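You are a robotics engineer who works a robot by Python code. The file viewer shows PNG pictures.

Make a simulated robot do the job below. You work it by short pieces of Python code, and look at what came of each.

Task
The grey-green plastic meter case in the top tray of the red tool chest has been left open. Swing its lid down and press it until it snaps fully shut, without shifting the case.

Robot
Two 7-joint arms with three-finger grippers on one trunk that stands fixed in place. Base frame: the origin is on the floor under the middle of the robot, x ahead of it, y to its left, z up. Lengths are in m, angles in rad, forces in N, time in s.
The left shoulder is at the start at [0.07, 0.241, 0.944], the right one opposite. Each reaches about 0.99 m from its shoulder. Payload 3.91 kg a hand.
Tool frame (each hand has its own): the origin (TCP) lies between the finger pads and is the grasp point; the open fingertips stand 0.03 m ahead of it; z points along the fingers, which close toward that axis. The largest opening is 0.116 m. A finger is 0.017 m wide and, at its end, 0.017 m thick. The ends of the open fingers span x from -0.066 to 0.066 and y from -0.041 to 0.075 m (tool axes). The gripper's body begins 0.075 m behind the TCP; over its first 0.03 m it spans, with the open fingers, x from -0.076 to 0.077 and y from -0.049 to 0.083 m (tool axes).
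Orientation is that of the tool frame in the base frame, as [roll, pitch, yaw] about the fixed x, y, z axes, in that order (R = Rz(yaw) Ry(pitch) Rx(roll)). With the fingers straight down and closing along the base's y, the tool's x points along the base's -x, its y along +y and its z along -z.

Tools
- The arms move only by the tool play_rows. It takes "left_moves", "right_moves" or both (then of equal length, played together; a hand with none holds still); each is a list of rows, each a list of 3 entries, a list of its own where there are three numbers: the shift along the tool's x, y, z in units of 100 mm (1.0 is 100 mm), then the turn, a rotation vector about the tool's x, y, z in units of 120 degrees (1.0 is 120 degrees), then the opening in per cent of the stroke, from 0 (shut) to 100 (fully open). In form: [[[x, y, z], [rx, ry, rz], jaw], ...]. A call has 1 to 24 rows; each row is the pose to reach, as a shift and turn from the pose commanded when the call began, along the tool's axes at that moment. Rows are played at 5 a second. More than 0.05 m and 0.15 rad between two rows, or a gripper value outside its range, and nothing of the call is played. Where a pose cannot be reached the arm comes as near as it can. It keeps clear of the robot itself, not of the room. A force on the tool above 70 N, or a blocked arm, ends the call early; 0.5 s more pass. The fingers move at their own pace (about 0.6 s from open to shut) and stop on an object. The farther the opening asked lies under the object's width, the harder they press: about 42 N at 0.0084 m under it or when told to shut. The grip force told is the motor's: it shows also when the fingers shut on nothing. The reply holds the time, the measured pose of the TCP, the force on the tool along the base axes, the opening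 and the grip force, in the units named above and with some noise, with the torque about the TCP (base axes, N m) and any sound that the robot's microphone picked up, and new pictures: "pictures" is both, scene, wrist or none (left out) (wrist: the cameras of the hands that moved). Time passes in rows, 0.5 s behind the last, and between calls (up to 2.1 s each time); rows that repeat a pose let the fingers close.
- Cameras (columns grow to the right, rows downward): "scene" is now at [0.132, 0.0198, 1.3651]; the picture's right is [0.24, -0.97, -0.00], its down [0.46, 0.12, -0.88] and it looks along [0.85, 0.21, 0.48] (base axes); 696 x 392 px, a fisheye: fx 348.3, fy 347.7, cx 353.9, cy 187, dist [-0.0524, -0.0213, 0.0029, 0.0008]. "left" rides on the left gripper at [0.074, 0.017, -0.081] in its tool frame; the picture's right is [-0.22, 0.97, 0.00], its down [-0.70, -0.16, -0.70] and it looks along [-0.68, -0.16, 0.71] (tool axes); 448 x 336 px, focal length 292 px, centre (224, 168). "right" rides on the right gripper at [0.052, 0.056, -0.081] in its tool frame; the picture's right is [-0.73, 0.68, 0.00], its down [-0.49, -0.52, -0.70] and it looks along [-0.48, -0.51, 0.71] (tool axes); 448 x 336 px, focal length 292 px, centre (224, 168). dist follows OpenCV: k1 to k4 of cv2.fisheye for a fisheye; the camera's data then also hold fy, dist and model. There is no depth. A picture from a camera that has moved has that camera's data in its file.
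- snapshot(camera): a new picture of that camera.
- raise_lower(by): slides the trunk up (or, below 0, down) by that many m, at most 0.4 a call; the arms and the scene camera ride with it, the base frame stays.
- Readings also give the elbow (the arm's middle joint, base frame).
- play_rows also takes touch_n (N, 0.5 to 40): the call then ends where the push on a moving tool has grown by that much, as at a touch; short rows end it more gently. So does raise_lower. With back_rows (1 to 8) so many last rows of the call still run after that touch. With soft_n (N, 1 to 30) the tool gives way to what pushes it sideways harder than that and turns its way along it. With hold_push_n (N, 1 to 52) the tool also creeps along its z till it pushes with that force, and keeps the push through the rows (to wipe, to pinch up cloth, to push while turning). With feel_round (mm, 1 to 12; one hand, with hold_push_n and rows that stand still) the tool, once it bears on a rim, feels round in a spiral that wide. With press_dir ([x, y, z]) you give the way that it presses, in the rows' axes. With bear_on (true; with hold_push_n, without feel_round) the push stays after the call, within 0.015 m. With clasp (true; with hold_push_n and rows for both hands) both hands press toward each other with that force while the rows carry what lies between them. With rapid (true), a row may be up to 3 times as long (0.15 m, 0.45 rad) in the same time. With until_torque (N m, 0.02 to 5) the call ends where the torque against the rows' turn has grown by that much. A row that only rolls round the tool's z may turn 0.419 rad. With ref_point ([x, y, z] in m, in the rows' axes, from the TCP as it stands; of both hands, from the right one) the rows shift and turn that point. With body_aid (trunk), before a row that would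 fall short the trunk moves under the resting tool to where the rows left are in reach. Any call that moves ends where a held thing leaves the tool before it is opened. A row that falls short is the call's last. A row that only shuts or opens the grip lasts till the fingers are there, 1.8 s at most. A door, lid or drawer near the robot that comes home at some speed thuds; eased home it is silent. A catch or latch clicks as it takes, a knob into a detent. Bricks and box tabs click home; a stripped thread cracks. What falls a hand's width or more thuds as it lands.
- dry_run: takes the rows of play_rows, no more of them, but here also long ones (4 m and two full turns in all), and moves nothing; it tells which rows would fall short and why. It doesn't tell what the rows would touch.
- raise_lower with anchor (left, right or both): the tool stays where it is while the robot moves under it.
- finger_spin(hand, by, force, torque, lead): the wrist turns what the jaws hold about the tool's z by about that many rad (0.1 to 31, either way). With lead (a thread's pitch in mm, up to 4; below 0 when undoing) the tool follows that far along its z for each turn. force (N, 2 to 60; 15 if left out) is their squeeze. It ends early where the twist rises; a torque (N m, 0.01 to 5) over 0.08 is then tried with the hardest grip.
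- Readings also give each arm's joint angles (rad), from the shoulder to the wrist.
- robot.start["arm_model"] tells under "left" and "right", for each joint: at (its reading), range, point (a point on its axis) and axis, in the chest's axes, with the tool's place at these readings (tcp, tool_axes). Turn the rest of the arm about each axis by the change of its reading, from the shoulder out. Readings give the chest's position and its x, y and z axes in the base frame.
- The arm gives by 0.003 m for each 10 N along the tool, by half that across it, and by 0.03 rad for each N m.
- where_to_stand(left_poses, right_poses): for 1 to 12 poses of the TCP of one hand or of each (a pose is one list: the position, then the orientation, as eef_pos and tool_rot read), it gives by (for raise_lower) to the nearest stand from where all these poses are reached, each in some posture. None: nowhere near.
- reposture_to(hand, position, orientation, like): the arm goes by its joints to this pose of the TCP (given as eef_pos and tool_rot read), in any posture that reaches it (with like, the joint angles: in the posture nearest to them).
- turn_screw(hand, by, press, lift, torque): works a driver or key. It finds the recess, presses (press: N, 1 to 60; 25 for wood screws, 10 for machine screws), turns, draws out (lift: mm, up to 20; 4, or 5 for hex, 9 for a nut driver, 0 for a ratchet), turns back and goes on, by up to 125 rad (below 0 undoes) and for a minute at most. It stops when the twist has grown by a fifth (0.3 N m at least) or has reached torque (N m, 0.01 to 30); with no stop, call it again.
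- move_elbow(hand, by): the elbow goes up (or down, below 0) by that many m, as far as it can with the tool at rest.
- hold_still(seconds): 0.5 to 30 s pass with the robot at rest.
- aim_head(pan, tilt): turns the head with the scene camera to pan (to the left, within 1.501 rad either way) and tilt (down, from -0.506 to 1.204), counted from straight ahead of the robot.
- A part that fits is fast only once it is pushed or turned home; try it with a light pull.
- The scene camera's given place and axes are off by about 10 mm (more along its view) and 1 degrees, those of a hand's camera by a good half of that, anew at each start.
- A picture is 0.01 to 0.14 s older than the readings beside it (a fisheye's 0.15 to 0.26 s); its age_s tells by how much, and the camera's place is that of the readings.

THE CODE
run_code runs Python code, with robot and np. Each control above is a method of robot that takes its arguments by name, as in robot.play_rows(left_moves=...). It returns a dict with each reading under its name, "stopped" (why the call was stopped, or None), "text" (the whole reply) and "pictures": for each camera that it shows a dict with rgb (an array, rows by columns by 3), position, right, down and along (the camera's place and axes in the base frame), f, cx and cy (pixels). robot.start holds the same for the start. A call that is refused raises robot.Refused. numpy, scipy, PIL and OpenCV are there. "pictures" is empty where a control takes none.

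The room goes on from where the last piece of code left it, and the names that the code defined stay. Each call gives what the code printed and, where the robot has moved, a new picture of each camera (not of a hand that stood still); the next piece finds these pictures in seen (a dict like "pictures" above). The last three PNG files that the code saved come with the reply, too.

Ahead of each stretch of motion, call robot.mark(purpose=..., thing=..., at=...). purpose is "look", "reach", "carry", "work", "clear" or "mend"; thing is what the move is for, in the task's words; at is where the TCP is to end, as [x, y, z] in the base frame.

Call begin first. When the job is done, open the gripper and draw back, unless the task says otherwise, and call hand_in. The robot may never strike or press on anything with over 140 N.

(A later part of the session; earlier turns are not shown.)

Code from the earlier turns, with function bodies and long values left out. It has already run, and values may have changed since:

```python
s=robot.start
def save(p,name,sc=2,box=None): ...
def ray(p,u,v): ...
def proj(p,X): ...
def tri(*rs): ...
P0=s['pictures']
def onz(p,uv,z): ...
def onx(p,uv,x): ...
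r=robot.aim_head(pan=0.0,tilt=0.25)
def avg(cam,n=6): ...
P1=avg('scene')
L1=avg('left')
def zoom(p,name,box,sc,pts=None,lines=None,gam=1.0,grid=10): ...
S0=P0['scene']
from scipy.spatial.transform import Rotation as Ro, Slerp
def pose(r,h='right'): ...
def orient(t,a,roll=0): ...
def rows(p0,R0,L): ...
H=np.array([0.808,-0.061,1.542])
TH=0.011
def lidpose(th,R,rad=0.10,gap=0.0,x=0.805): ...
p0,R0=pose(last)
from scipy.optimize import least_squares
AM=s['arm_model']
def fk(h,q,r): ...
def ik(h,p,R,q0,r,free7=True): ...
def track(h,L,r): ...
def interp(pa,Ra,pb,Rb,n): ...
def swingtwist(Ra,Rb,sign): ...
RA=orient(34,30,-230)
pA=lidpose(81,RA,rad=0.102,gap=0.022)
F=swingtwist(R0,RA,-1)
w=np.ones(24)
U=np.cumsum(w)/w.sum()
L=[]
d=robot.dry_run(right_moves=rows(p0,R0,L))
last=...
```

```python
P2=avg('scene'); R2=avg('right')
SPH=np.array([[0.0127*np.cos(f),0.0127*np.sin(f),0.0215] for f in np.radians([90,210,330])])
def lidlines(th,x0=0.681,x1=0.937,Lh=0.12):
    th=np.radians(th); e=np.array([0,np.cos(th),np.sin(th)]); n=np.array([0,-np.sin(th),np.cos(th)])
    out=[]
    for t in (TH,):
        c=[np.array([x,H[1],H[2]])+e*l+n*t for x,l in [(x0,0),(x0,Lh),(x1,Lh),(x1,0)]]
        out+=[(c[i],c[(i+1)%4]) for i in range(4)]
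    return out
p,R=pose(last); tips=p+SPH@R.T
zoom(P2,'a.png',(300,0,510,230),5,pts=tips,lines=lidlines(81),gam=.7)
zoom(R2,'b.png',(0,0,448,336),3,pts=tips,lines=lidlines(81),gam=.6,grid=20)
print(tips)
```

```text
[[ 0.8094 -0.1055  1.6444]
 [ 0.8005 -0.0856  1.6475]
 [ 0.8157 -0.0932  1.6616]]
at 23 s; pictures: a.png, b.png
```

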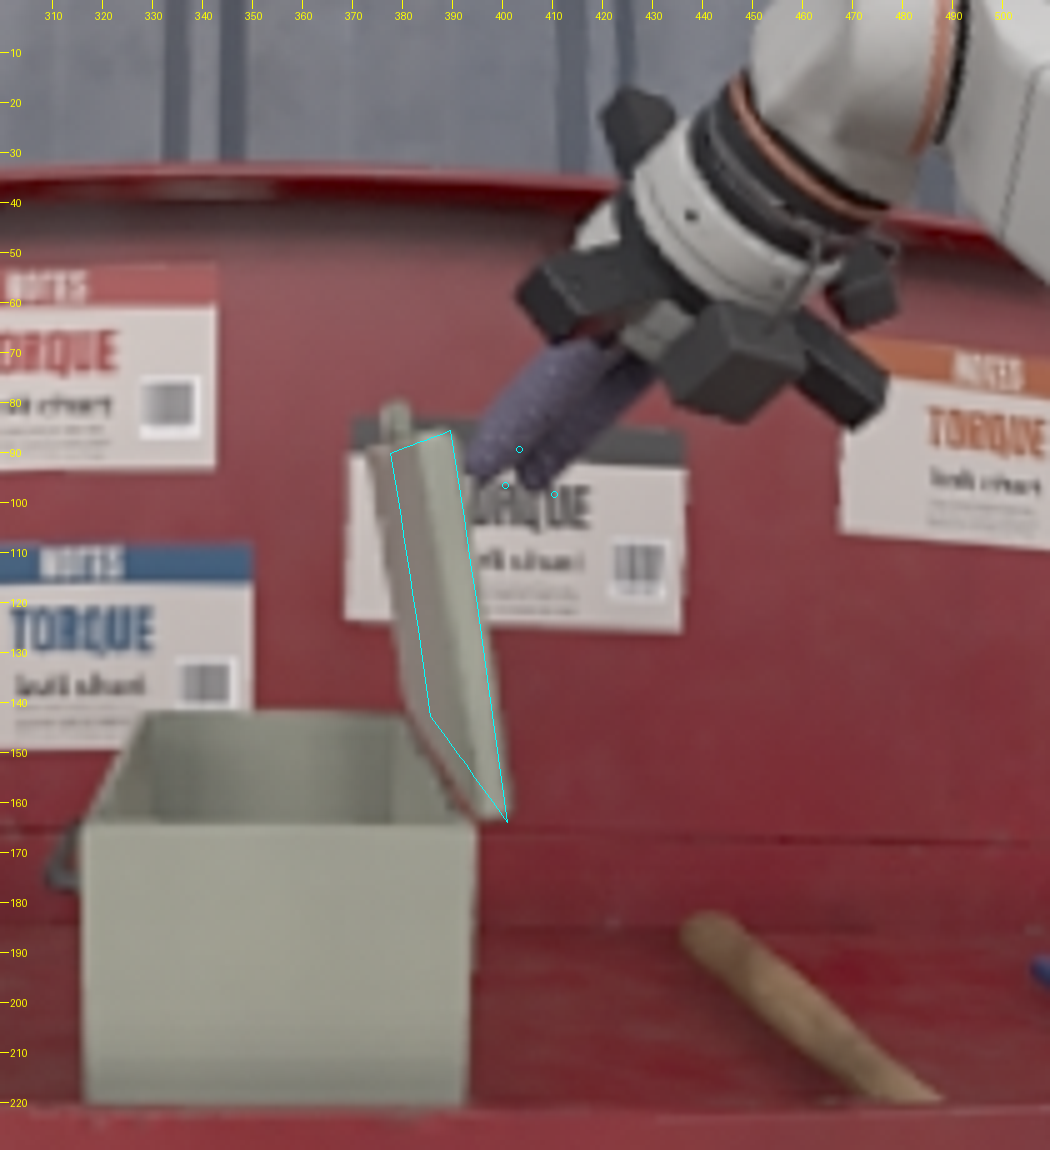

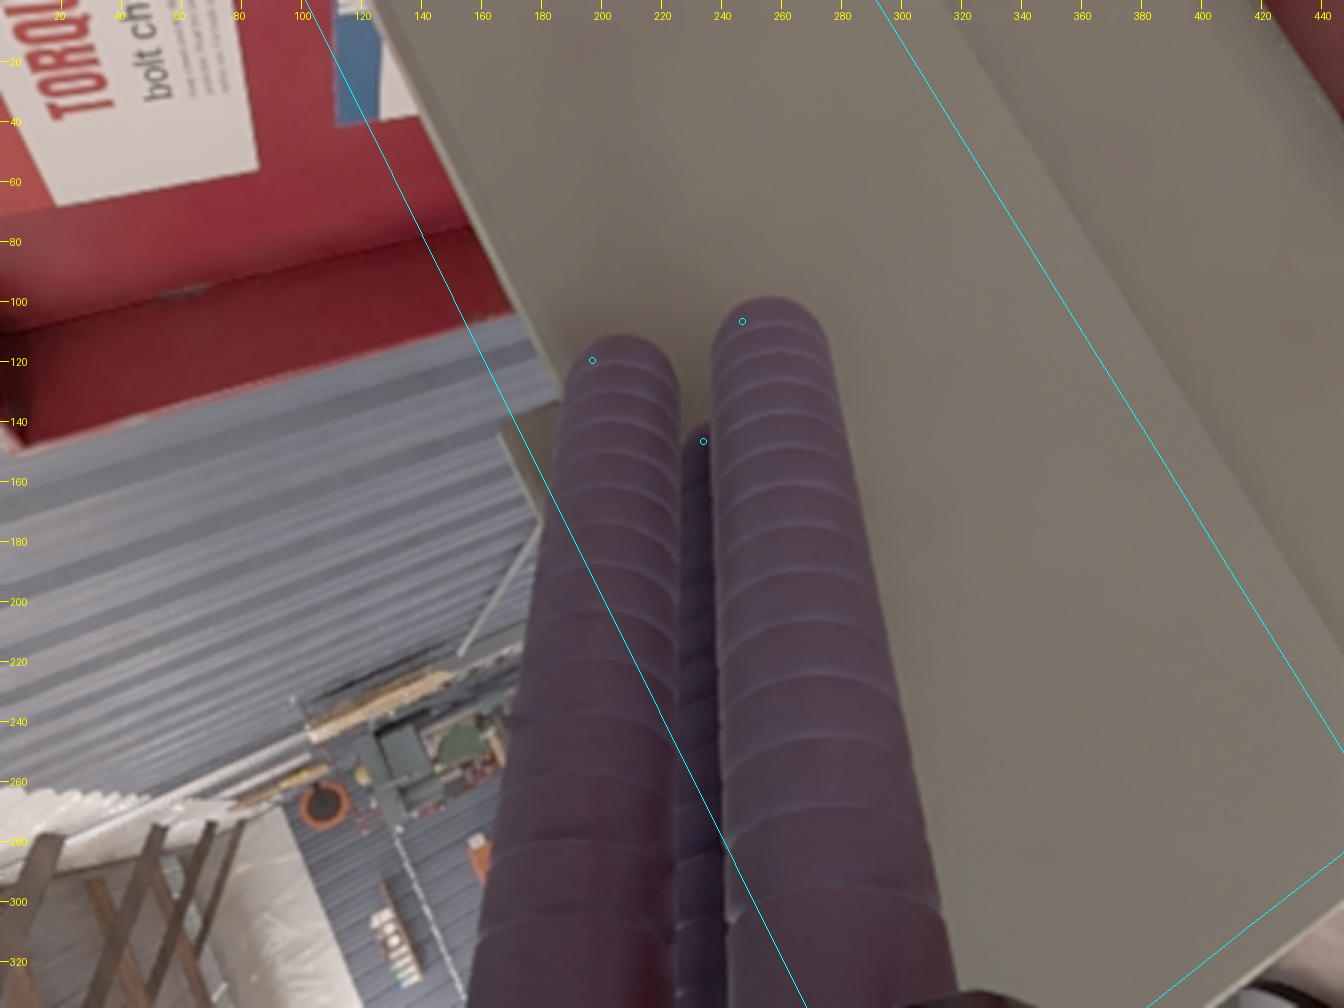

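```python
zoom(P1,'a.png',(400,90,580,170),7)
zoom(P1,'b.png',(70,90,200,170),8)
zoom(L1,'c.png',(0,0,448,336),3,grid=20)
r1=r
for h in ('left','right'):
    p,R=pose(r1,h); T=np.array([[0.0665*np.cos(f),0.0665*np.sin(f),0.0215] for f in np.radians([90,210,330])])@R.T+p
    print(h,proj(P1,T))
    if h=='left': print(proj(L1,T))
```

```text
left [[ 99.1095 146.0741]
 [182.6498 134.473 ]
 [129.7995 149.0825]]
[[384.5025  97.5976]
 [189.8679 215.2643]
 [ 79.9005   4.4712]]
right [[431.7836 134.0753]
 [503.4971 132.3098]
 [555.6228 146.9501]]
at 23 s; pictures: a.png, b.png, c.png
```

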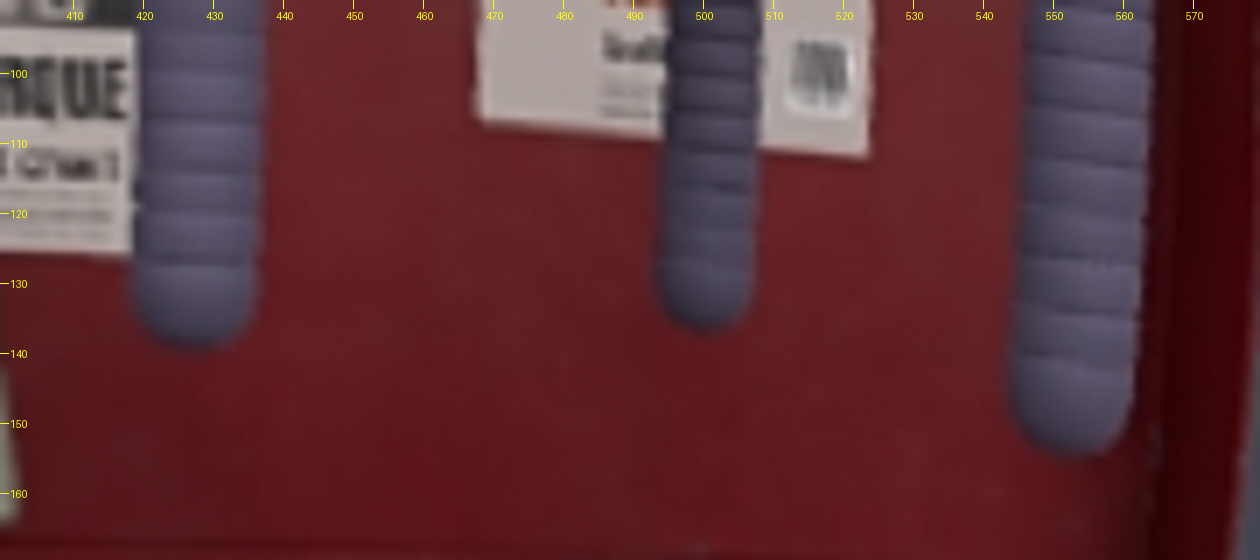

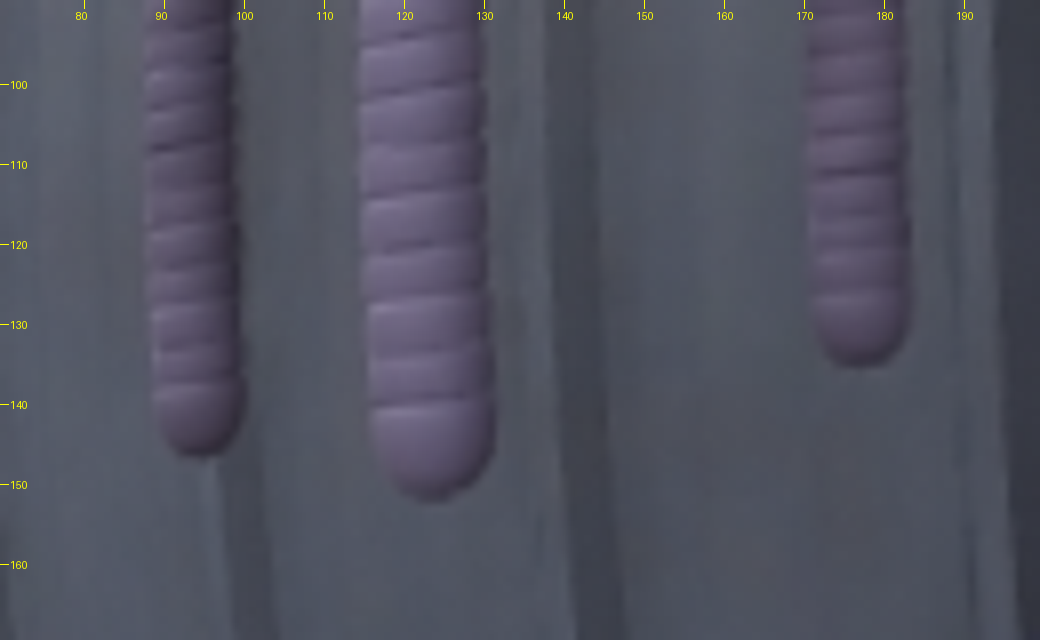

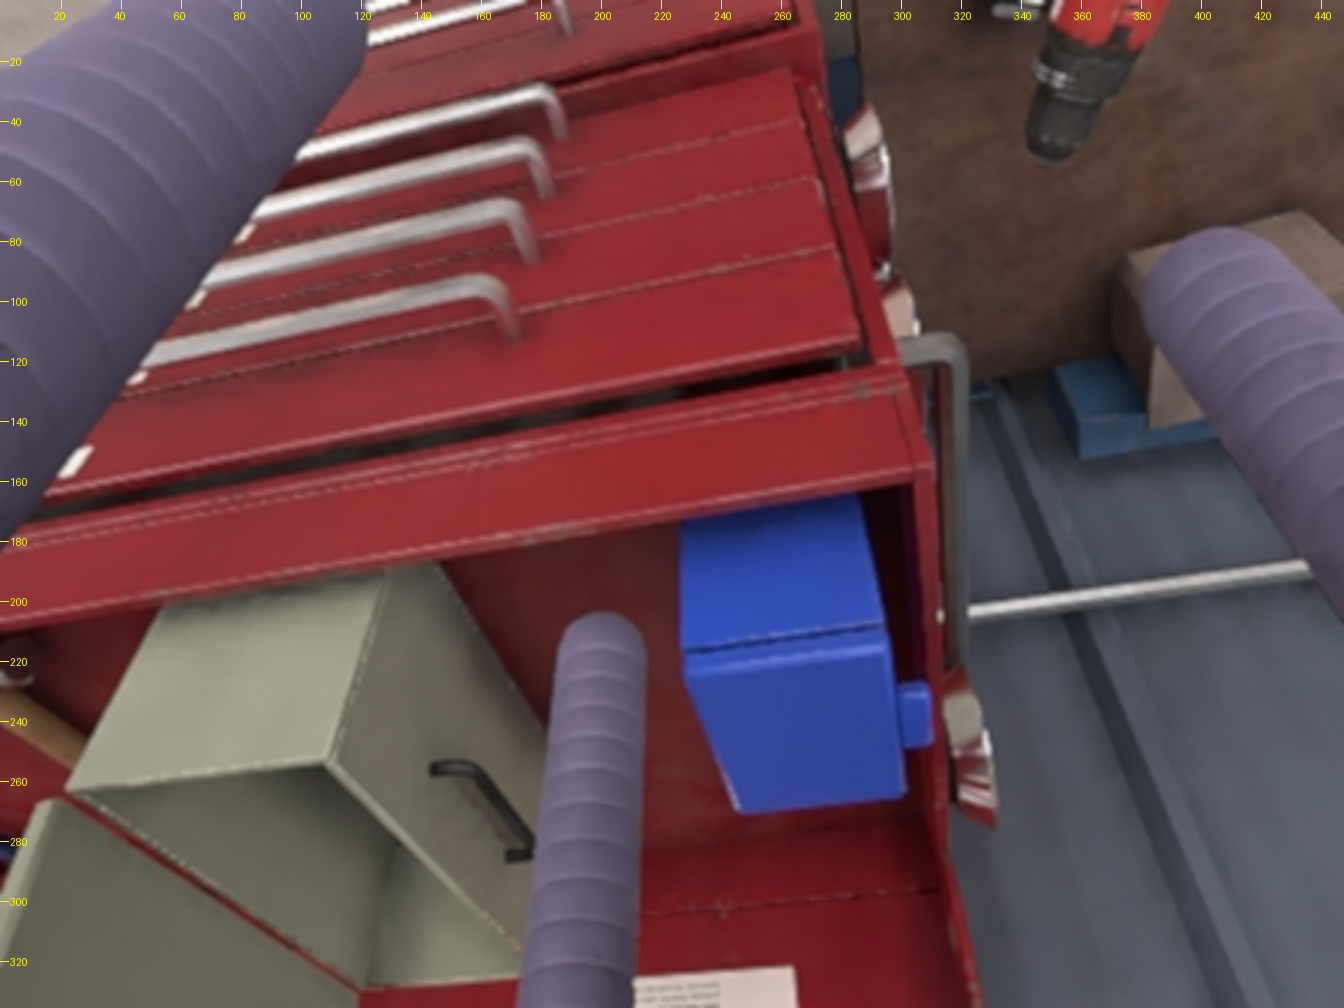

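```python
def corr(p,c):
    q=dict(p); M=np.stack([p['right'],p['down'],p['along']],1); M2=M@Ro.from_rotvec(c[3:]).as_matrix()
    q['position']=p['position']+M@c[:3]; q['right'],q['down'],q['along']=M2.T; return q
def tipsof(r,h,rad):
    p,R=pose(r,h); return np.array([[rad*np.cos(f),rad*np.sin(f),0.0215] for f in np.radians([90,210,330])])@R.T+p
TL,TR,TC=tipsof(r1,'left',.0665),tipsof(r1,'right',.0665),tipsof(last,'right',.0127)
TR0=tipsof(s,'right',.0665)
def model(g):
    x,y,z,yaw,Lx,W,th,T=g
    ex=np.array([np.cos(yaw),np.sin(yaw),0]); ey=np.array([-np.sin(yaw),np.cos(yaw),0]); ez=np.array([0,0,1.]); o=np.array([x,y,z])
    e=ey*np.cos(th)+ez*np.sin(th); n=-ey*np.sin(th)+ez*np.cos(th)
    B=lambda a,b,c=0:o+ex*a*Lx+ey*b*W+ez*c
    Ld=lambda a,b,c:o+ez*0.0015+ex*a*Lx+e*b*W+n*c*T
    return B,Ld
def res(v):
    cs,cl,cr,g=v[:6],v[6:12],v[12:18],v[18:]
    a,b,l,rr,a2,r0=corr(P1,cs),corr(S0,cs),corr(L1,cl),corr(R2,cr),corr(P2,cs),corr(P0['right'],cr)
    B,Ld=model(g); o=[]
    def pt(c,X,uv,sg=1): o.extend((proj(c,X)[0]-uv)/sg)
    def ln(c,X,Y,uv,sg=1):
        oo,d=ray(c,*uv); n=np.cross(X-oo,Y-oo); o.append(n@d/np.linalg.norm(n)*c['f']/sg)
    for X,uv in zip(TL,[(94.3,139.8),(177,129),(123.4,143.6)]): pt(a,X,uv)
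    for X,uv in zip(TR,[(427.2,130.8),(500.1,129.7),(552.4,146)]): pt(a,X,uv)
    pt(a2,TC[0],(406,94),1.5); pt(a2,TC[1],(396,92),1.5)
    pt(l,TL[0],(405,98),3); pt(l,TL[1],(200.3,218),2)
    pt(rr,TC[0],(256.3,118.5),2); pt(rr,TC[2],(206.7,130),2)
    pt(r0,TR0[1],(264,220),3); pt(r0,TR0[2],(77,106),4)
    pt(a,B(0,1),(316,164.8));pt(b,B(0,1),(411.2,249.5));pt(l,B(0,1),(110,252.7))
    pt(a,B(0,0),(395,165.3));pt(b,B(0,0),(482.3,241.5));pt(l,B(0,0),(21,262.5))
    pt(a,B(1,0),(380.5,143));pt(l,B(1,0),(120,329.5));pt(a,B(1,1),(327,143))
    ln(l,B(0,1),B(1,1),(173,316))
    pt(a,Ld(0,1,0),(383.5,87.3));pt(b,Ld(0,1,0),(462.4,179));pt(a,Ld(0,1,1),(391.3,86.5));pt(b,Ld(0,1,1),(468.8,178))
    pt(a,Ld(1,1,0),(373,90.5));pt(a,Ld(0,0,1),(402.5,164))
    for uv in [(126,0),(158,66),(188,128)]: ln(rr,Ld(0,1,1),Ld(1,1,1),uv,3)
    for uv in [(314,0),(447,216)]: ln(rr,Ld(0,0,1),Ld(1,0,1),uv,3)
    for uv in [(404,335),(447,301)]: ln(rr,Ld(0,0,1),Ld(0,1,1),uv,3)
    o.extend(cs/np.r_[.007,.007,.012,[.012]*3]);o.extend(cl/np.r_[[.004]*3,[.008]*3]);o.extend(cr/np.r_[[.004]*3,[.008]*3])
    return np.array(o)
v0=np.r_[np.zeros(18),0.681,-0.061,1.541,0,0.256,0.12,np.radians(81),0.011]
o=least_squares(res,v0,x_scale=0.01); V=o.x
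print(V[:6],V[6:12],V[12:18],V[18:],np.degrees(V[[21,24]]),np.sqrt(np.mean(o.fun**2)))
print(np.sqrt(np.diag(np.linalg.inv(o.jac.T@o.jac)))[18:]); print(o.fun.round(1))
B,Ld=model(V[18:]); print(B(.5,0),B(.5,1),Ld(.5,1,1))
```

```text
[ 0.0013 -0.0004  0.0024 -0.0125  0.0125 -0.0094] [-0.0053 -0.001   0.0025  0.0004 -0.0072  0.001 ] [-0.0038 -0.0037 -0.0034 -0.0015  0.0008 -0.0057] [ 0.681  -0.0693  1.535  -0.004   0.2582  0.1192  1.4083  0.012 ] [-0.2317 80.6891] 0.49692621604020903
[0.0016 0.0012 0.0009 0.0055 0.0046 0.0008 0.0089 0.0011]
[-0.4  0.7  0.2 -0.   0.4 -0.   0.1 -0.3 -0.3  0.  -0.1 -0.8  0.4  0.4
  0.5  0.4 -0.2  0.1  0.2 -0.1 -0.4 -0.9 -0.2 -0.6  0.6  0.9  0.6  1.
 -0.1  0.3 -0.   0.2 -0.8 -0.5 -0.6  0.7  0.1  0.7  0.6  0.5  0.1 -0.2
 -0.2 -0.1  0.4 -0.8 -0.2  0.2 -0.1 -0.2  0.5  0.4 -0.3 -0.3 -0.1 -0.
 -0.6 -0.3 -0.1  0.5  0.3 -0.   0.1 -0.1  0.2  0.2  0.2 -0.1  0.2 -1.
  1.  -0.8 -1.3 -0.2  0.6  0.  -0.9  0.1 -0.9 -0.9 -0.8 -0.2  0.1 -0.7]
[ 0.8101 -0.0699  1.535 ] [0.8106 0.0494 1.535 ] [ 0.8101 -0.0625  1.6561]
at 23 s; pictures: none, as the robot has not moved
```

```python
H=np.array([0.810,-0.070,1.536]); TH=0.012
def Rth(th):
    u=np.clip((81-th)/75,0,1); return orient(34+7*u**2,30-4*u,-230-10*u)
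def arc(ths): return [(lidpose(th,Rth(th),rad=0.101+0.004*np.clip((th-60)/25,0,1),x=0.81-0.008*np.clip(th/85,0,1)),Rth(th),0) for th in ths]
cp,cR=pA,RA
print(robot.dry_run(right_moves=rows(cp,cR,arc(np.arange(85,-5,-5))))['text'])
L=arc([85,82,79,76,72,68,64,60]); print(cp,[l[0] for l in L])
robot.mark(purpose="work",thing="meter case lid",at=L[-1][0].tolist())
last=robot.play_rows(right_moves=rows(cp,cR,L),touch_n=5); print(last['stopped'],last['text'])
P3=avg('scene',3)
def boxlines(th):
    g=V[18:].copy(); g[6]=np.radians(th); B,Ld=model(g)
    return [(B(0,0),B(0,1)),(B(0,1),B(1,1)),(B(0,0),B(0,0,-.1)),(B(0,1),B(0,1,-.1)),(Ld(0,0,1),Ld(0,1,1)),(Ld(0,1,1),Ld(1,1,1))]
zoom(corr(P3,V[:6]),'a.png',(290,40,470,230),6,lines=boxlines(60),gam=.7)
```

```text
every row is in reach
[ 0.7942 -0.1015  1.663 ] [array([ 0.7938, -0.0994,  1.6573]), array([ 0.7943, -0.0939,  1.6575]), array([ 0.7946, -0.0883,  1.6573]), array([ 0.795 , -0.0828,  1.6569]), array([ 0.7954, -0.0756,  1.6559]), array([ 0.7959, -0.0684,  1.6543]), array([ 0.7963, -0.0615,  1.6524]), array([ 0.7967, -0.0547,  1.6499])]
None time_s: 27.9
left_eef_pos: [0.486, 0.2425, 1.6314]
left_tool_rot: [-3.141, -0.001, 3.14]
left_force: [0.5, 0.2, 0.0]
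left_torque: [0.0, 0.01, -0.02]
left_width: 0.116
left_gripper_force: 0.1
left_joint angles: [2.972, 0.253, 0.469, 1.011, 0.953, -2.862, 1.569]
left_elbow: [0.1592, 0.3177, 1.6448]
right_eef_pos: [0.7942, -0.0568, 1.649]
right_tool_rot: [-2.415, -0.718, -0.433]
right_force: [-0.2, -0.4, -0.5]
right_torque: [0.03, 0.05, 0.0]
right_width: 0.0082
right_gripper_force: 41.6
right_joint angles: [2.351, 0.187, 1.374, 0.623, 1.677, 1.4, 0.267]
right_elbow: [0.3363, -0.2784, 1.5488]
right joints allow a turn about the tool's z of: [2.793, -3.142]
trunk travel left (down, up): [-0.831, 0.009]
chest position: [0.0055, 0.0001, 1.2933]
chest axes: [[1.0, 0.0, -0.0039], [0.0, 1.0, -0.0004], [0.0039, 0.0004, 1.0]]
head pan, tilt: [-0.002, 0.248]
at 31 s; pictures: scene, right, a.png
```

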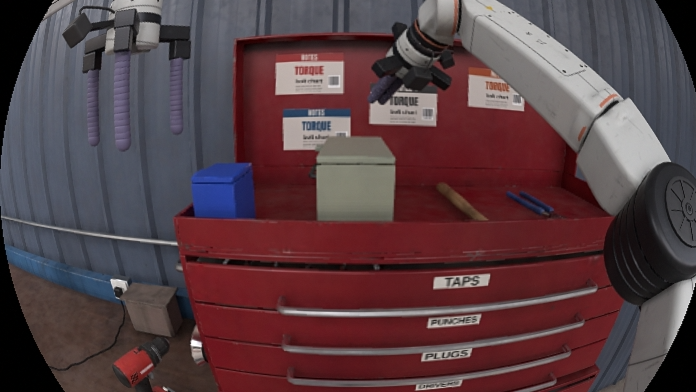

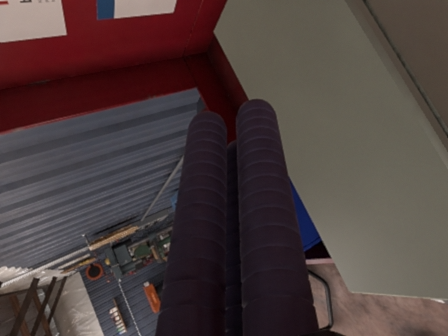

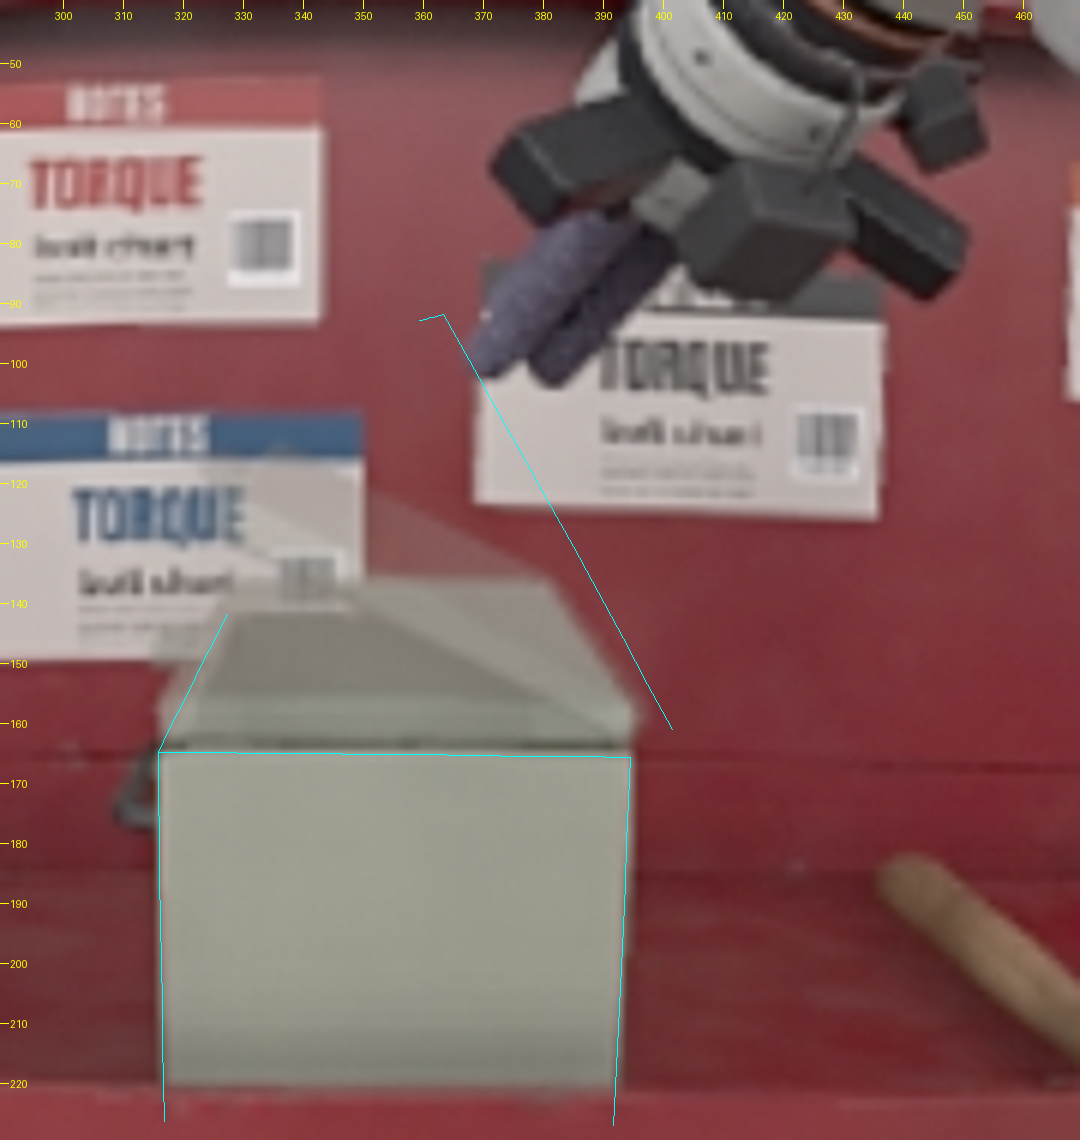

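```python
cp,cR=L[-1][:2]
q=robot.snapshot(camera='scene'); print(q['text'])
P4=avg('scene',8); L4=avg('left',6)
zoom(P4,'a.png',(300,125,410,190),10,gam=.8)
zoom(L4,'b.png',(0,200,220,336),5,gam=.8)
```

```text
taken
at 43 s; pictures: a.png, b.png
```

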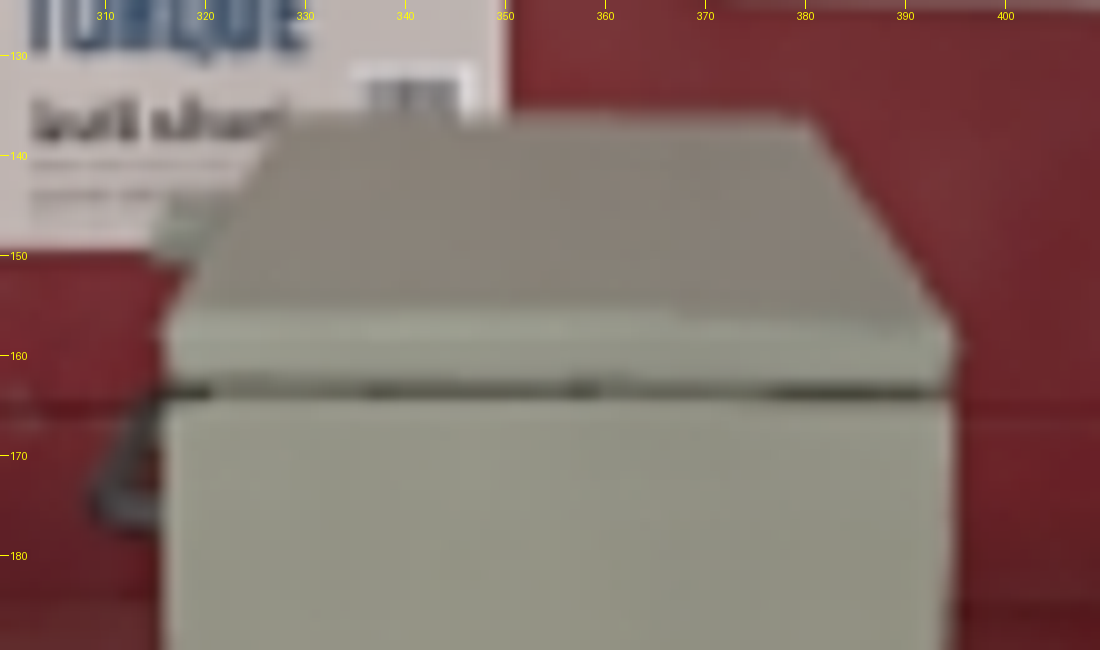

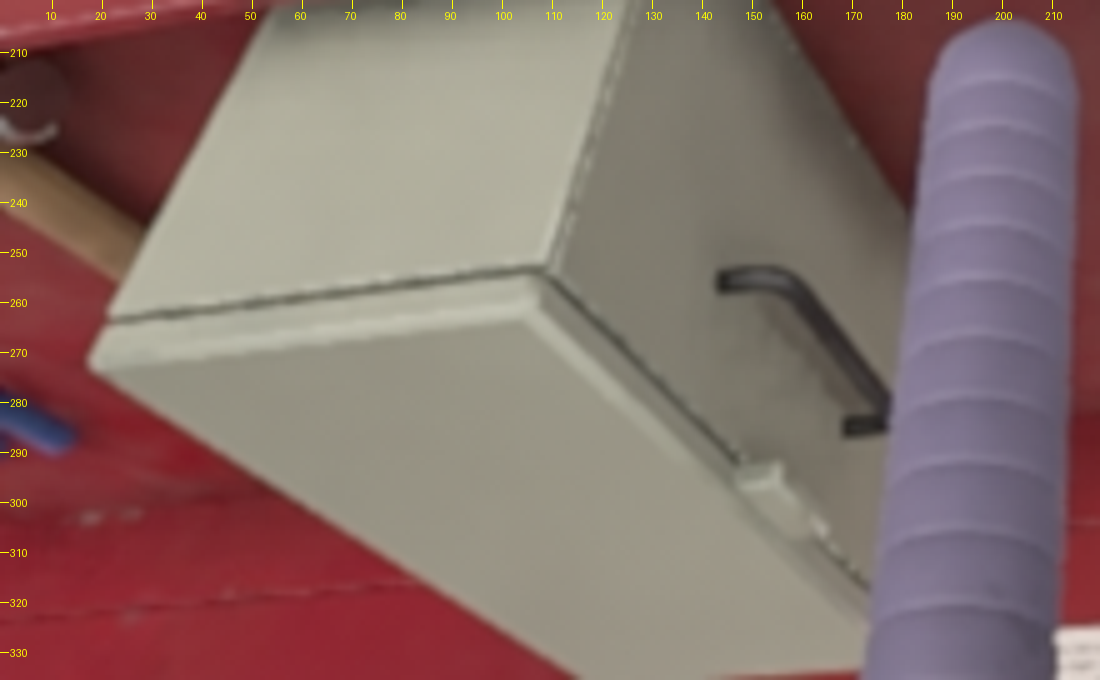

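```python
RB=orient(41,26,-240); pB=lidpose(0,RB,rad=0.100,gap=0.010,x=0.81)
F=swingtwist(cR,RB,0); L=[]
ctrl=np.array([pB[0],pB[1],cp[2]-0.015])
for u in np.linspace(0,1,9)[1:]:
    v=3*u*u-2*u**3
    L.append(((1-v)**2*cp+2*v*(1-v)*ctrl+v*v*pB,F(v),0))
print(pB,pB+SPH@RB.T)
robot.mark(purpose="reach",thing="meter case lid",at=pB.tolist())
last=robot.play_rows(right_moves=rows(cp,cR,L)); print(last['stopped'],last['text'])
cp,cR=pB,RB
if last['stopped'] is None:
    L=[(pB-np.array([0,0,0.002*i]),RB,0) for i in range(1,9)]
    robot.mark(purpose="work",thing="meter case lid",at=(pB-[0,0,0.011]).tolist())
    last=robot.play_rows(right_moves=rows(cp,cR,L),touch_n=3); print(last['stopped'],last['text'])
    print(tipsof(last,'right',.0127))
```

```text
[0.7991 0.0247 1.5854] [[0.8148 0.0201 1.5665]
 [0.8051 0.0399 1.5665]
 [0.8212 0.0355 1.5809]]
None time_s: 46.5
left_eef_pos: [0.4859, 0.243, 1.6314]
left_tool_rot: [-3.141, -0.001, 3.14]
left_force: [0.5, -0.8, -0.1]
left_torque: [0.0, 0.0, -0.01]
left_width: 0.116
left_gripper_force: 0.1
left_joint angles: [2.972, 0.253, 0.469, 1.011, 0.953, -2.862, 1.569]
left_elbow: [0.1592, 0.3177, 1.6448]
right_eef_pos: [0.7975, 0.0233, 1.5844]
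right_tool_rot: [-2.622, -0.711, -0.264]
right_force: [0.6, -0.6, -0.4]
right_torque: [-0.01, -0.03, -0.03]
right_width: 0.0082
right_gripper_force: 41.9
right_joint angles: [2.309, 0.049, 1.326, 0.616, 1.632, 1.428, 0.276]
right_elbow: [0.3497, -0.2272, 1.5367]
right joints allow a turn about the tool's z of: [2.618, -3.142]
trunk travel left (down, up): [-0.831, 0.009]
chest position: [0.0051, 0.0006, 1.2939]
chest axes: [[1.0, 0.0, -0.0039], [0.0, 1.0, -0.0007], [0.0039, 0.0007, 1.0]]
head pan, tilt: [-0.002, 0.248]
stopped in row 8 (right hand): the force on the tool changed by as much as was asked; the commanded pose now lies on the row's line, as far along as the tool got time_s: 49.1
left_eef_pos: [0.486, 0.243, 1.6313]
left_tool_rot: [-3.141, -0.001, 3.14]
left_force: [0.2, 0.5, -0.3]
left_torque: [-0.02, -0.01, -0.03]
left_width: 0.116
left_gripper_force: 0.1
left_joint angles: [2.972, 0.253, 0.469, 1.011, 0.953, -2.862, 1.569]
left_elbow: [0.1592, 0.3177, 1.6448]
right_eef_pos: [0.7972, 0.0245, 1.5756]
right_tool_rot: [-2.622, -0.711, -0.264]
right_force: [-0.5, 0.5, 0.0]
right_torque: [0.0, 0.03, 0.0]
right_width: 0.0082
right_gripper_force: 42.0
right_joint angles: [2.306, 0.08, 1.326, 0.681, 1.627, 1.4, 0.316]
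right_elbow: [0.3483, -0.2383, 1.5341]
right joints allow a turn about the tool's z of: [2.618, -3.316]
trunk travel left (down, up): [-0.831, 0.009]
chest position: [0.0051, 0.0006, 1.2939]
chest axes: [[1.0, 0.0, -0.0039], [0.0, 1.0, -0.0007], [0.0039, 0.0007, 1.0]]
head pan, tilt: [-0.002, 0.248]
stopped in row 8 (right hand): the force on the tool changed by as much as was asked; the commanded pose now lies on the row's line, as far along as the tool got
[[0.8128 0.0199 1.5567]
 [0.8031 0.0397 1.5567]
 [0.8192 0.0353 1.571 ]]
at 50 s; pictures: scene, right
```

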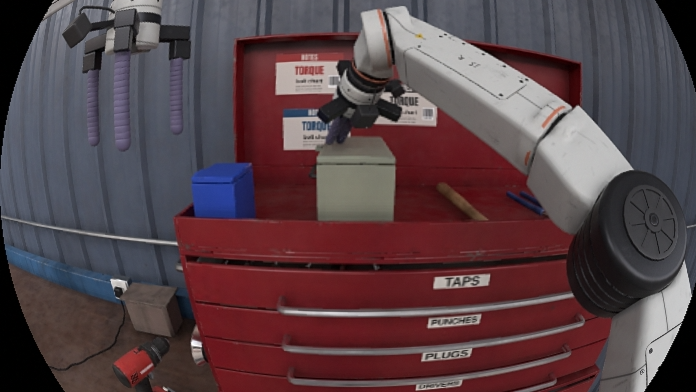

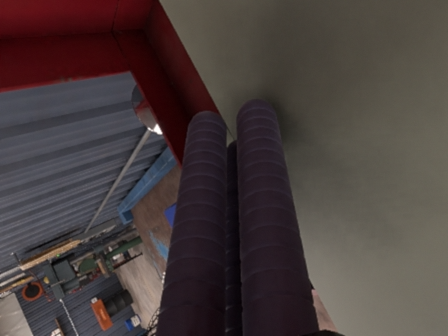

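```python
cp,_=pose(last); cR=RB
dv=np.array([0,0,-1.])+(-RB[2,2])*RB[:,2]; dv/=-dv[2]
L=[(cp+dv*0.001*i,RB,0) for i in [1,2,3,4,5,6,6,6]]
robot.mark(purpose="work",thing="meter case lid",at=(cp-[0,0,0.002]).tolist())
last=robot.play_rows(right_moves=rows(cp,cR,L),touch_n=35); print(last['stopped'],last['text'])
P5=avg('scene',5); L5=avg('left',5)
zoom(P5,'a.png',(300,125,410,190),10,gam=.8)
zoom(L5,'b.png',(0,200,220,336),5,gam=.8)
```

```text
None time_s: 52.7
left_eef_pos: [0.485, 0.2418, 1.6306]
left_tool_rot: [-3.141, 0.001, 3.14]
left_force: [0.3, -0.5, -0.7]
left_mean force: [0.38, -0.03, 0.1]
left_torque: [0.01, 0.02, 0.03]
left_width: 0.116
left_gripper_force: 0.1
left_joint angles: [2.971, 0.253, 0.469, 1.009, 0.951, -2.862, 1.569]
left_elbow: [0.1598, 0.3175, 1.6454]
right_eef_pos: [0.7968, 0.0243, 1.5753]
right_tool_rot: [-2.61, -0.721, -0.271]
right_force: [1.2, 1.2, 10.6]
right_mean force: [1.04, 0.43, 9.96]
right_torque: [0.1, -0.11, -0.01]
right_width: 0.0082
right_gripper_force: 41.9
right_joint angles: [2.306, 0.093, 1.33, 0.702, 1.621, 1.379, 0.335]
right_elbow: [0.3523, -0.244, 1.5402]
right joints allow a turn about the tool's z of: [2.618, -3.316]
trunk travel left (down, up): [-0.831, 0.009]
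chest position: [0.0021, 0.0007, 1.2937]
chest axes: [[1.0, 0.0, -0.0028], [0.0, 1.0, -0.0007], [0.0028, 0.0007, 1.0]]
head pan, tilt: [-0.002, 0.248]
at 53 s; pictures: scene, a.png, b.png
```

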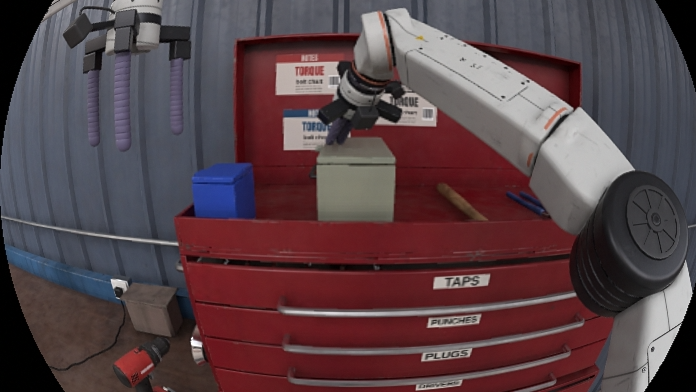

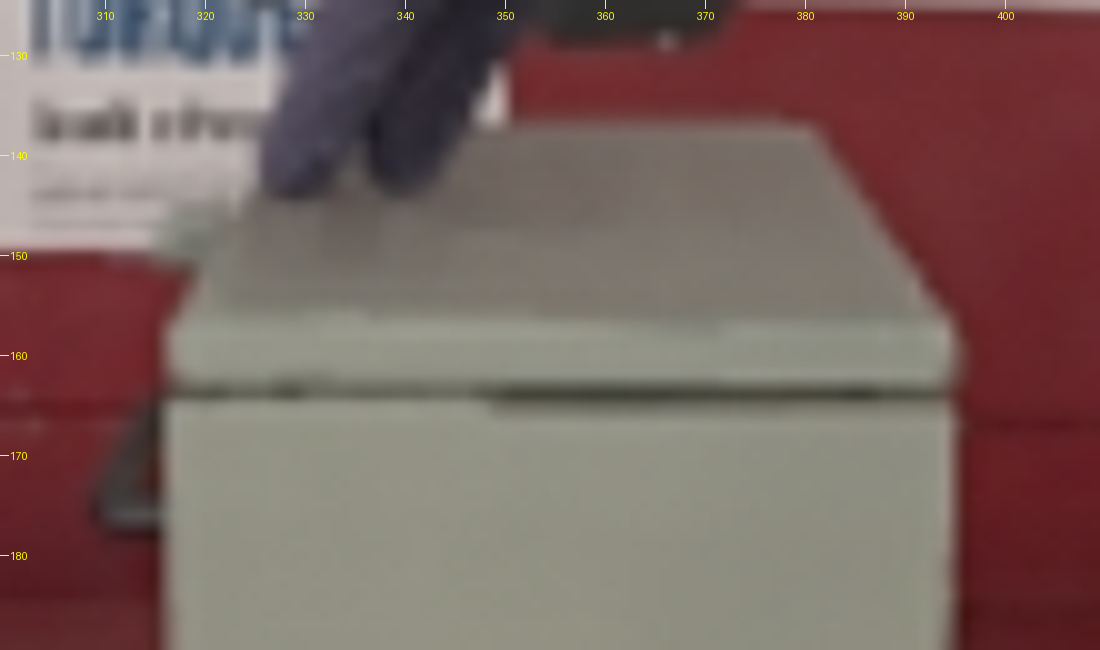

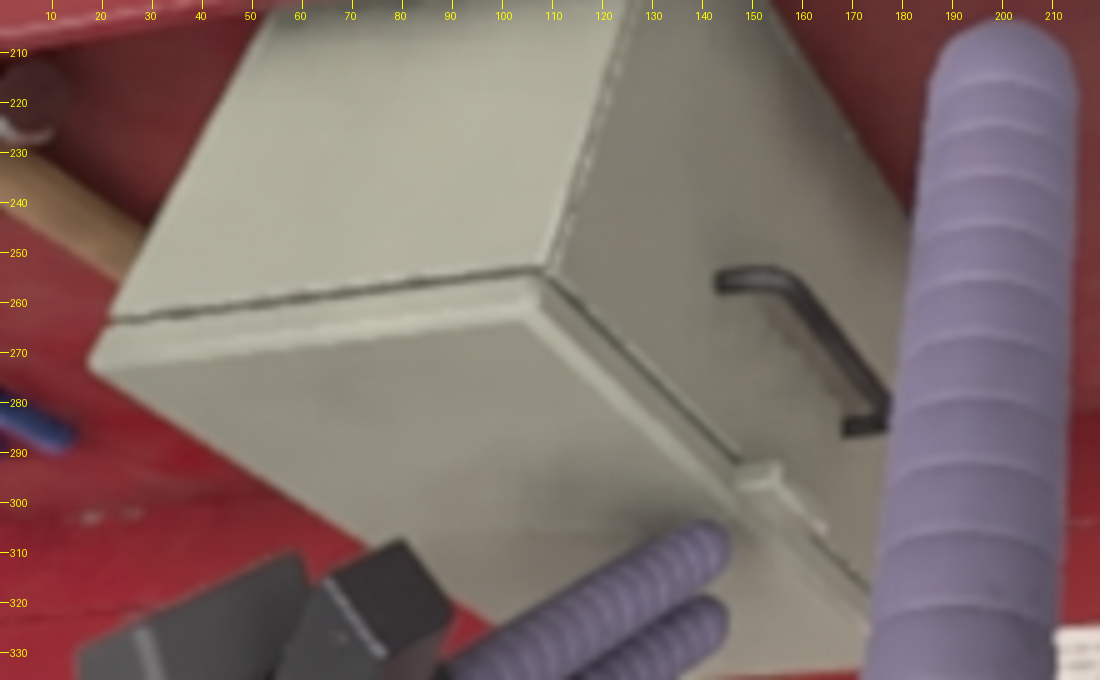

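```python
cp=L[-1][0]
dv2=np.array([0.36,0.17,-1.])
L=[(cp+dv2*0.001*i,RB,0) for i in [2,4,6,8,10,12,12,12]]
robot.mark(purpose="work",thing="meter case lid",at=[0.797,0.0243,1.574])
last=robot.play_rows(right_moves=rows(cp,cR,L),touch_n=28); print(last['stopped'],last['text'])
P6=avg('scene',5); L6=avg('left',5)
zoom(P6,'a.png',(300,125,410,190),10,gam=.8)
zoom(L6,'b.png',(0,200,220,336),5,gam=.8)
print(tipsof(last,'right',.0127))
```

```text
None time_s: 54.5
left_eef_pos: [0.4834, 0.2417, 1.6303]
left_tool_rot: [-3.141, 0.001, 3.14]
left_force: [-1.3, -0.7, -0.1]
left_mean force: [0.03, -0.09, -0.19]
left_torque: [-0.01, -0.01, 0.0]
left_width: 0.116
left_gripper_force: 0.0
left_joint angles: [2.964, 0.251, 0.469, 1.004, 0.951, -2.862, 1.567]
left_elbow: [0.1613, 0.3184, 1.6433]
right_eef_pos: [0.7966, 0.0224, 1.5741]
right_tool_rot: [-2.595, -0.732, -0.282]
right_force: [-2.2, -1.0, 28.7]
right_mean force: [-2.05, -0.77, 29.32]
right_torque: [0.15, -0.24, -0.01]
right_width: 0.0082
right_gripper_force: 42.2
right_joint angles: [2.297, 0.101, 1.333, 0.717, 1.618, 1.351, 0.354]
right_elbow: [0.3512, -0.2455, 1.5354]
right joints allow a turn about the tool's z of: [2.618, -3.316]
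trunk travel left (down, up): [-0.831, 0.009]
chest position: [0.0003, 0.0007, 1.2947]
chest axes: [[1.0, 0.0, 0.0002], [0.0, 1.0, -0.0004], [-0.0002, 0.0004, 1.0]]
head pan, tilt: [-0.002, 0.248]
[[0.8127 0.0181 1.5555]
 [0.803  0.0378 1.5555]
 [0.8187 0.0333 1.5702]]
at 55 s; pictures: scene, a.png, b.png
```

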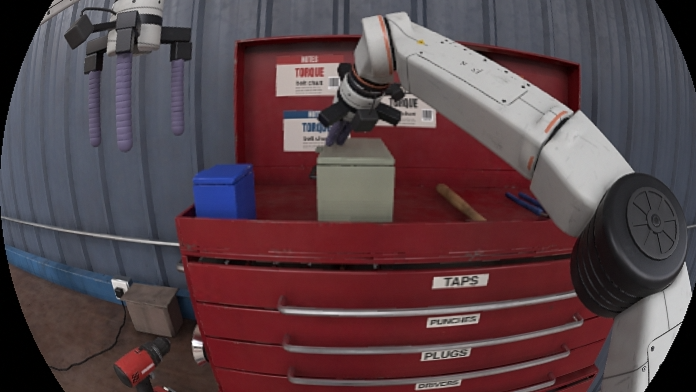

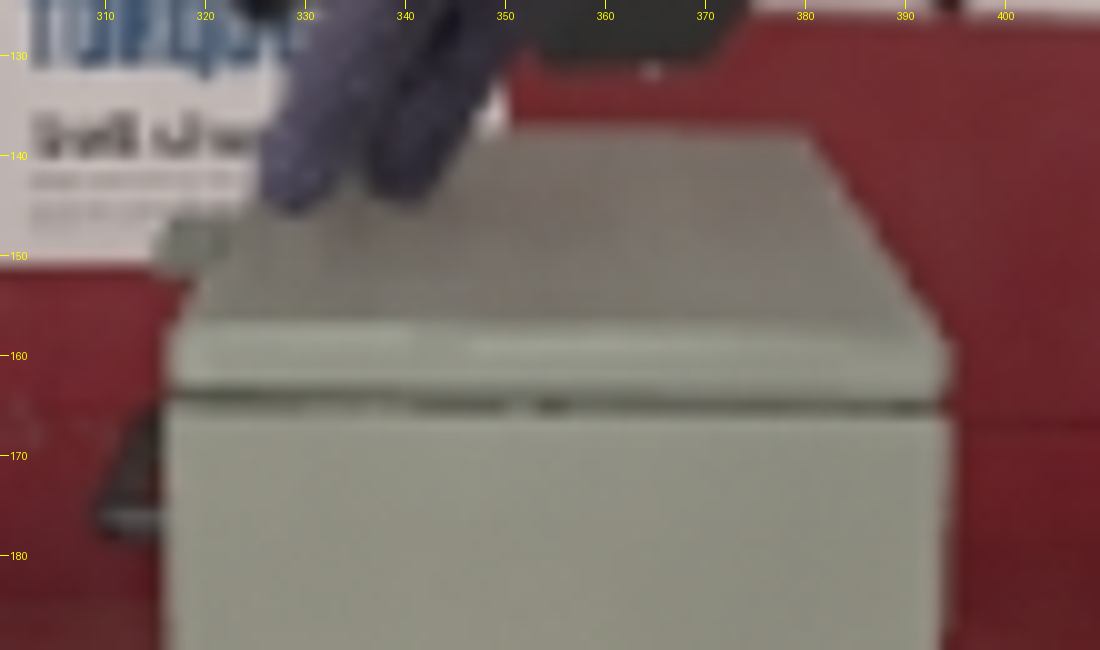

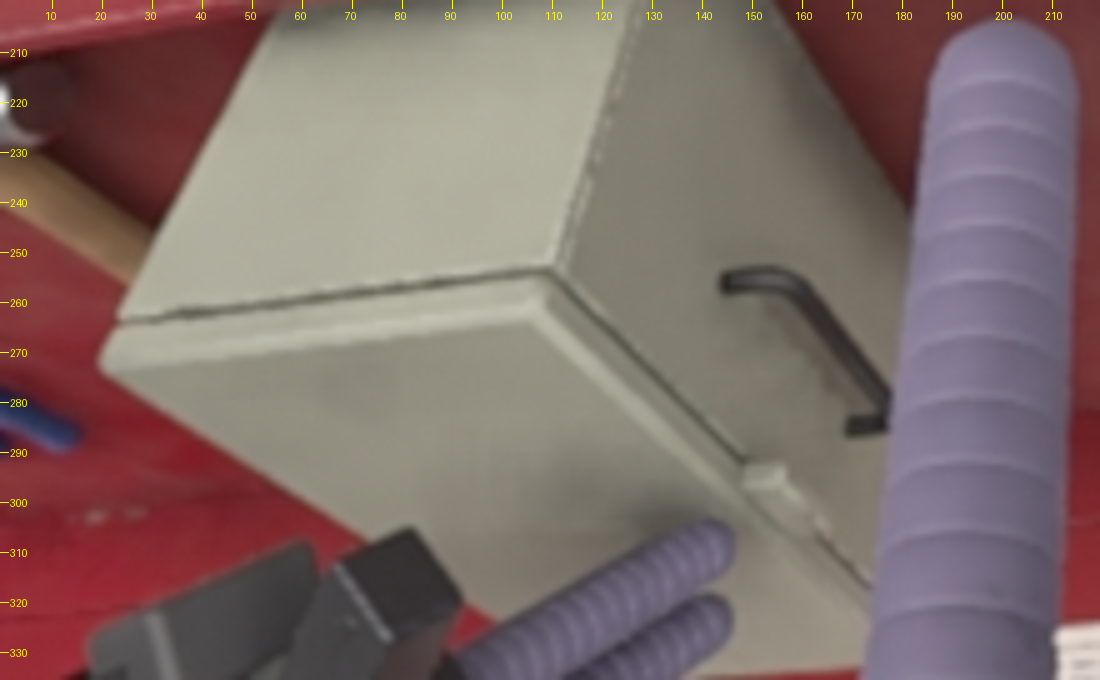

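```python
cp=L[-1][0]
pE=np.array([0.58,-0.12,1.69]); RE=orient(41,20,-240)
L=[(cp-dv2*0.001*i,RB,0) for i in [4,10,18,30]]
a=L[-1][0]; c=a-dv2*0.06; F=swingtwist(RB,RE,0)
for i,v in enumerate([.13,.27,.40,.52,.63,.73,.82,.90,.96,1.0]):
    L.append(((1-v)**2*a+2*v*(1-v)*c+v*v*pE,F(v),min(100,max(0,(i-1)*15))))
print(max(np.linalg.norm(x[0]-y[0]) for x,y in zip(L,L[1:])))
d=robot.dry_run(right_moves=rows(cp,cR,L)); print(d['text'])
if 'every row' in d['text']:
    robot.mark(purpose="clear",thing="meter case",at=pE.tolist())
    last=robot.play_rows(right_moves=rows(cp,cR,L)); print(last['stopped'],last['text'])
    P7=avg('scene',6); L7=avg('left',6)
    zoom(corr(P7,V[:6]),'a.png',(300,125,410,230),9,gam=.8,lines=boxlines(0)[2:])
    zoom(L7,'b.png',(0,150,330,336),4,gam=.8)
    from scipy.ndimage import map_coordinates as mc
    for nm,I in (('fallen',L4),('29N',L6),('free',L7)):
        g=I['rgb'].mean(2); out=[]
        for u0 in (28,48,68,88):
            ws=[]
            for u in range(u0,u0+14):
                v0=263.7-(u-21)*10.7/86; pr=mc(g,[v0+np.arange(-3,3.01,.25),np.full(25,u)],order=1)
                ws.append(((1-pr/np.linspace(pr[0],pr[-1],25))*.25).sum())
            out.append(np.mean(ws))
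        print(nm,np.round(out,2))
```

```text
0.03446108354662966
every row is in reach
stopped in row 6 (right hand): the held thing left the tool; the commanded pose is now the measured one time_s: 56.2
left_eef_pos: [0.488, 0.2415, 1.6298]
left_tool_rot: [-3.141, -0.001, 3.14]
left_force: [0.2, 0.0, -1.0]
left_torque: [0.0, 0.03, 0.0]
left_width: 0.116
left_gripper_force: 0.2
left_joint angles: [2.972, 0.251, 0.468, 1.009, 0.955, -2.864, 1.569]
left_elbow: [0.1586, 0.3193, 1.6488]
right_eef_pos: [0.7814, 0.0121, 1.6064]
right_tool_rot: [-2.624, -0.708, -0.281]
right_force: [-0.2, -0.5, -0.4]
right_torque: [-0.03, -0.02, 0.0]
right_width: 0.0082
right_gripper_force: 41.9
right_joint angles: [2.354, 0.075, 1.325, 0.644, 1.623, 1.473, 0.284]
right_elbow: [0.3393, -0.2367, 1.5499]
right joints allow a turn about the tool's z of: [2.618, -3.142]
trunk travel left (down, up): [-0.831, 0.009]
chest position: [0.0067, 0.0008, 1.2931]
chest axes: [[1.0, 0.0, -0.0045], [0.0, 1.0, -0.0006], [0.0045, 0.0006, 1.0]]
head pan, tilt: [-0.002, 0.248]
stopped in row 6 (right hand): the held thing left the tool; the commanded pose is now the measured one
fallen [0.9  0.9  0.89 0.97]
29N [0.9  0.73 0.92 0.78]
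free [0.98 0.86 0.94 0.99]
at 66 s; pictures: scene, right, left, a.png, b.png
```

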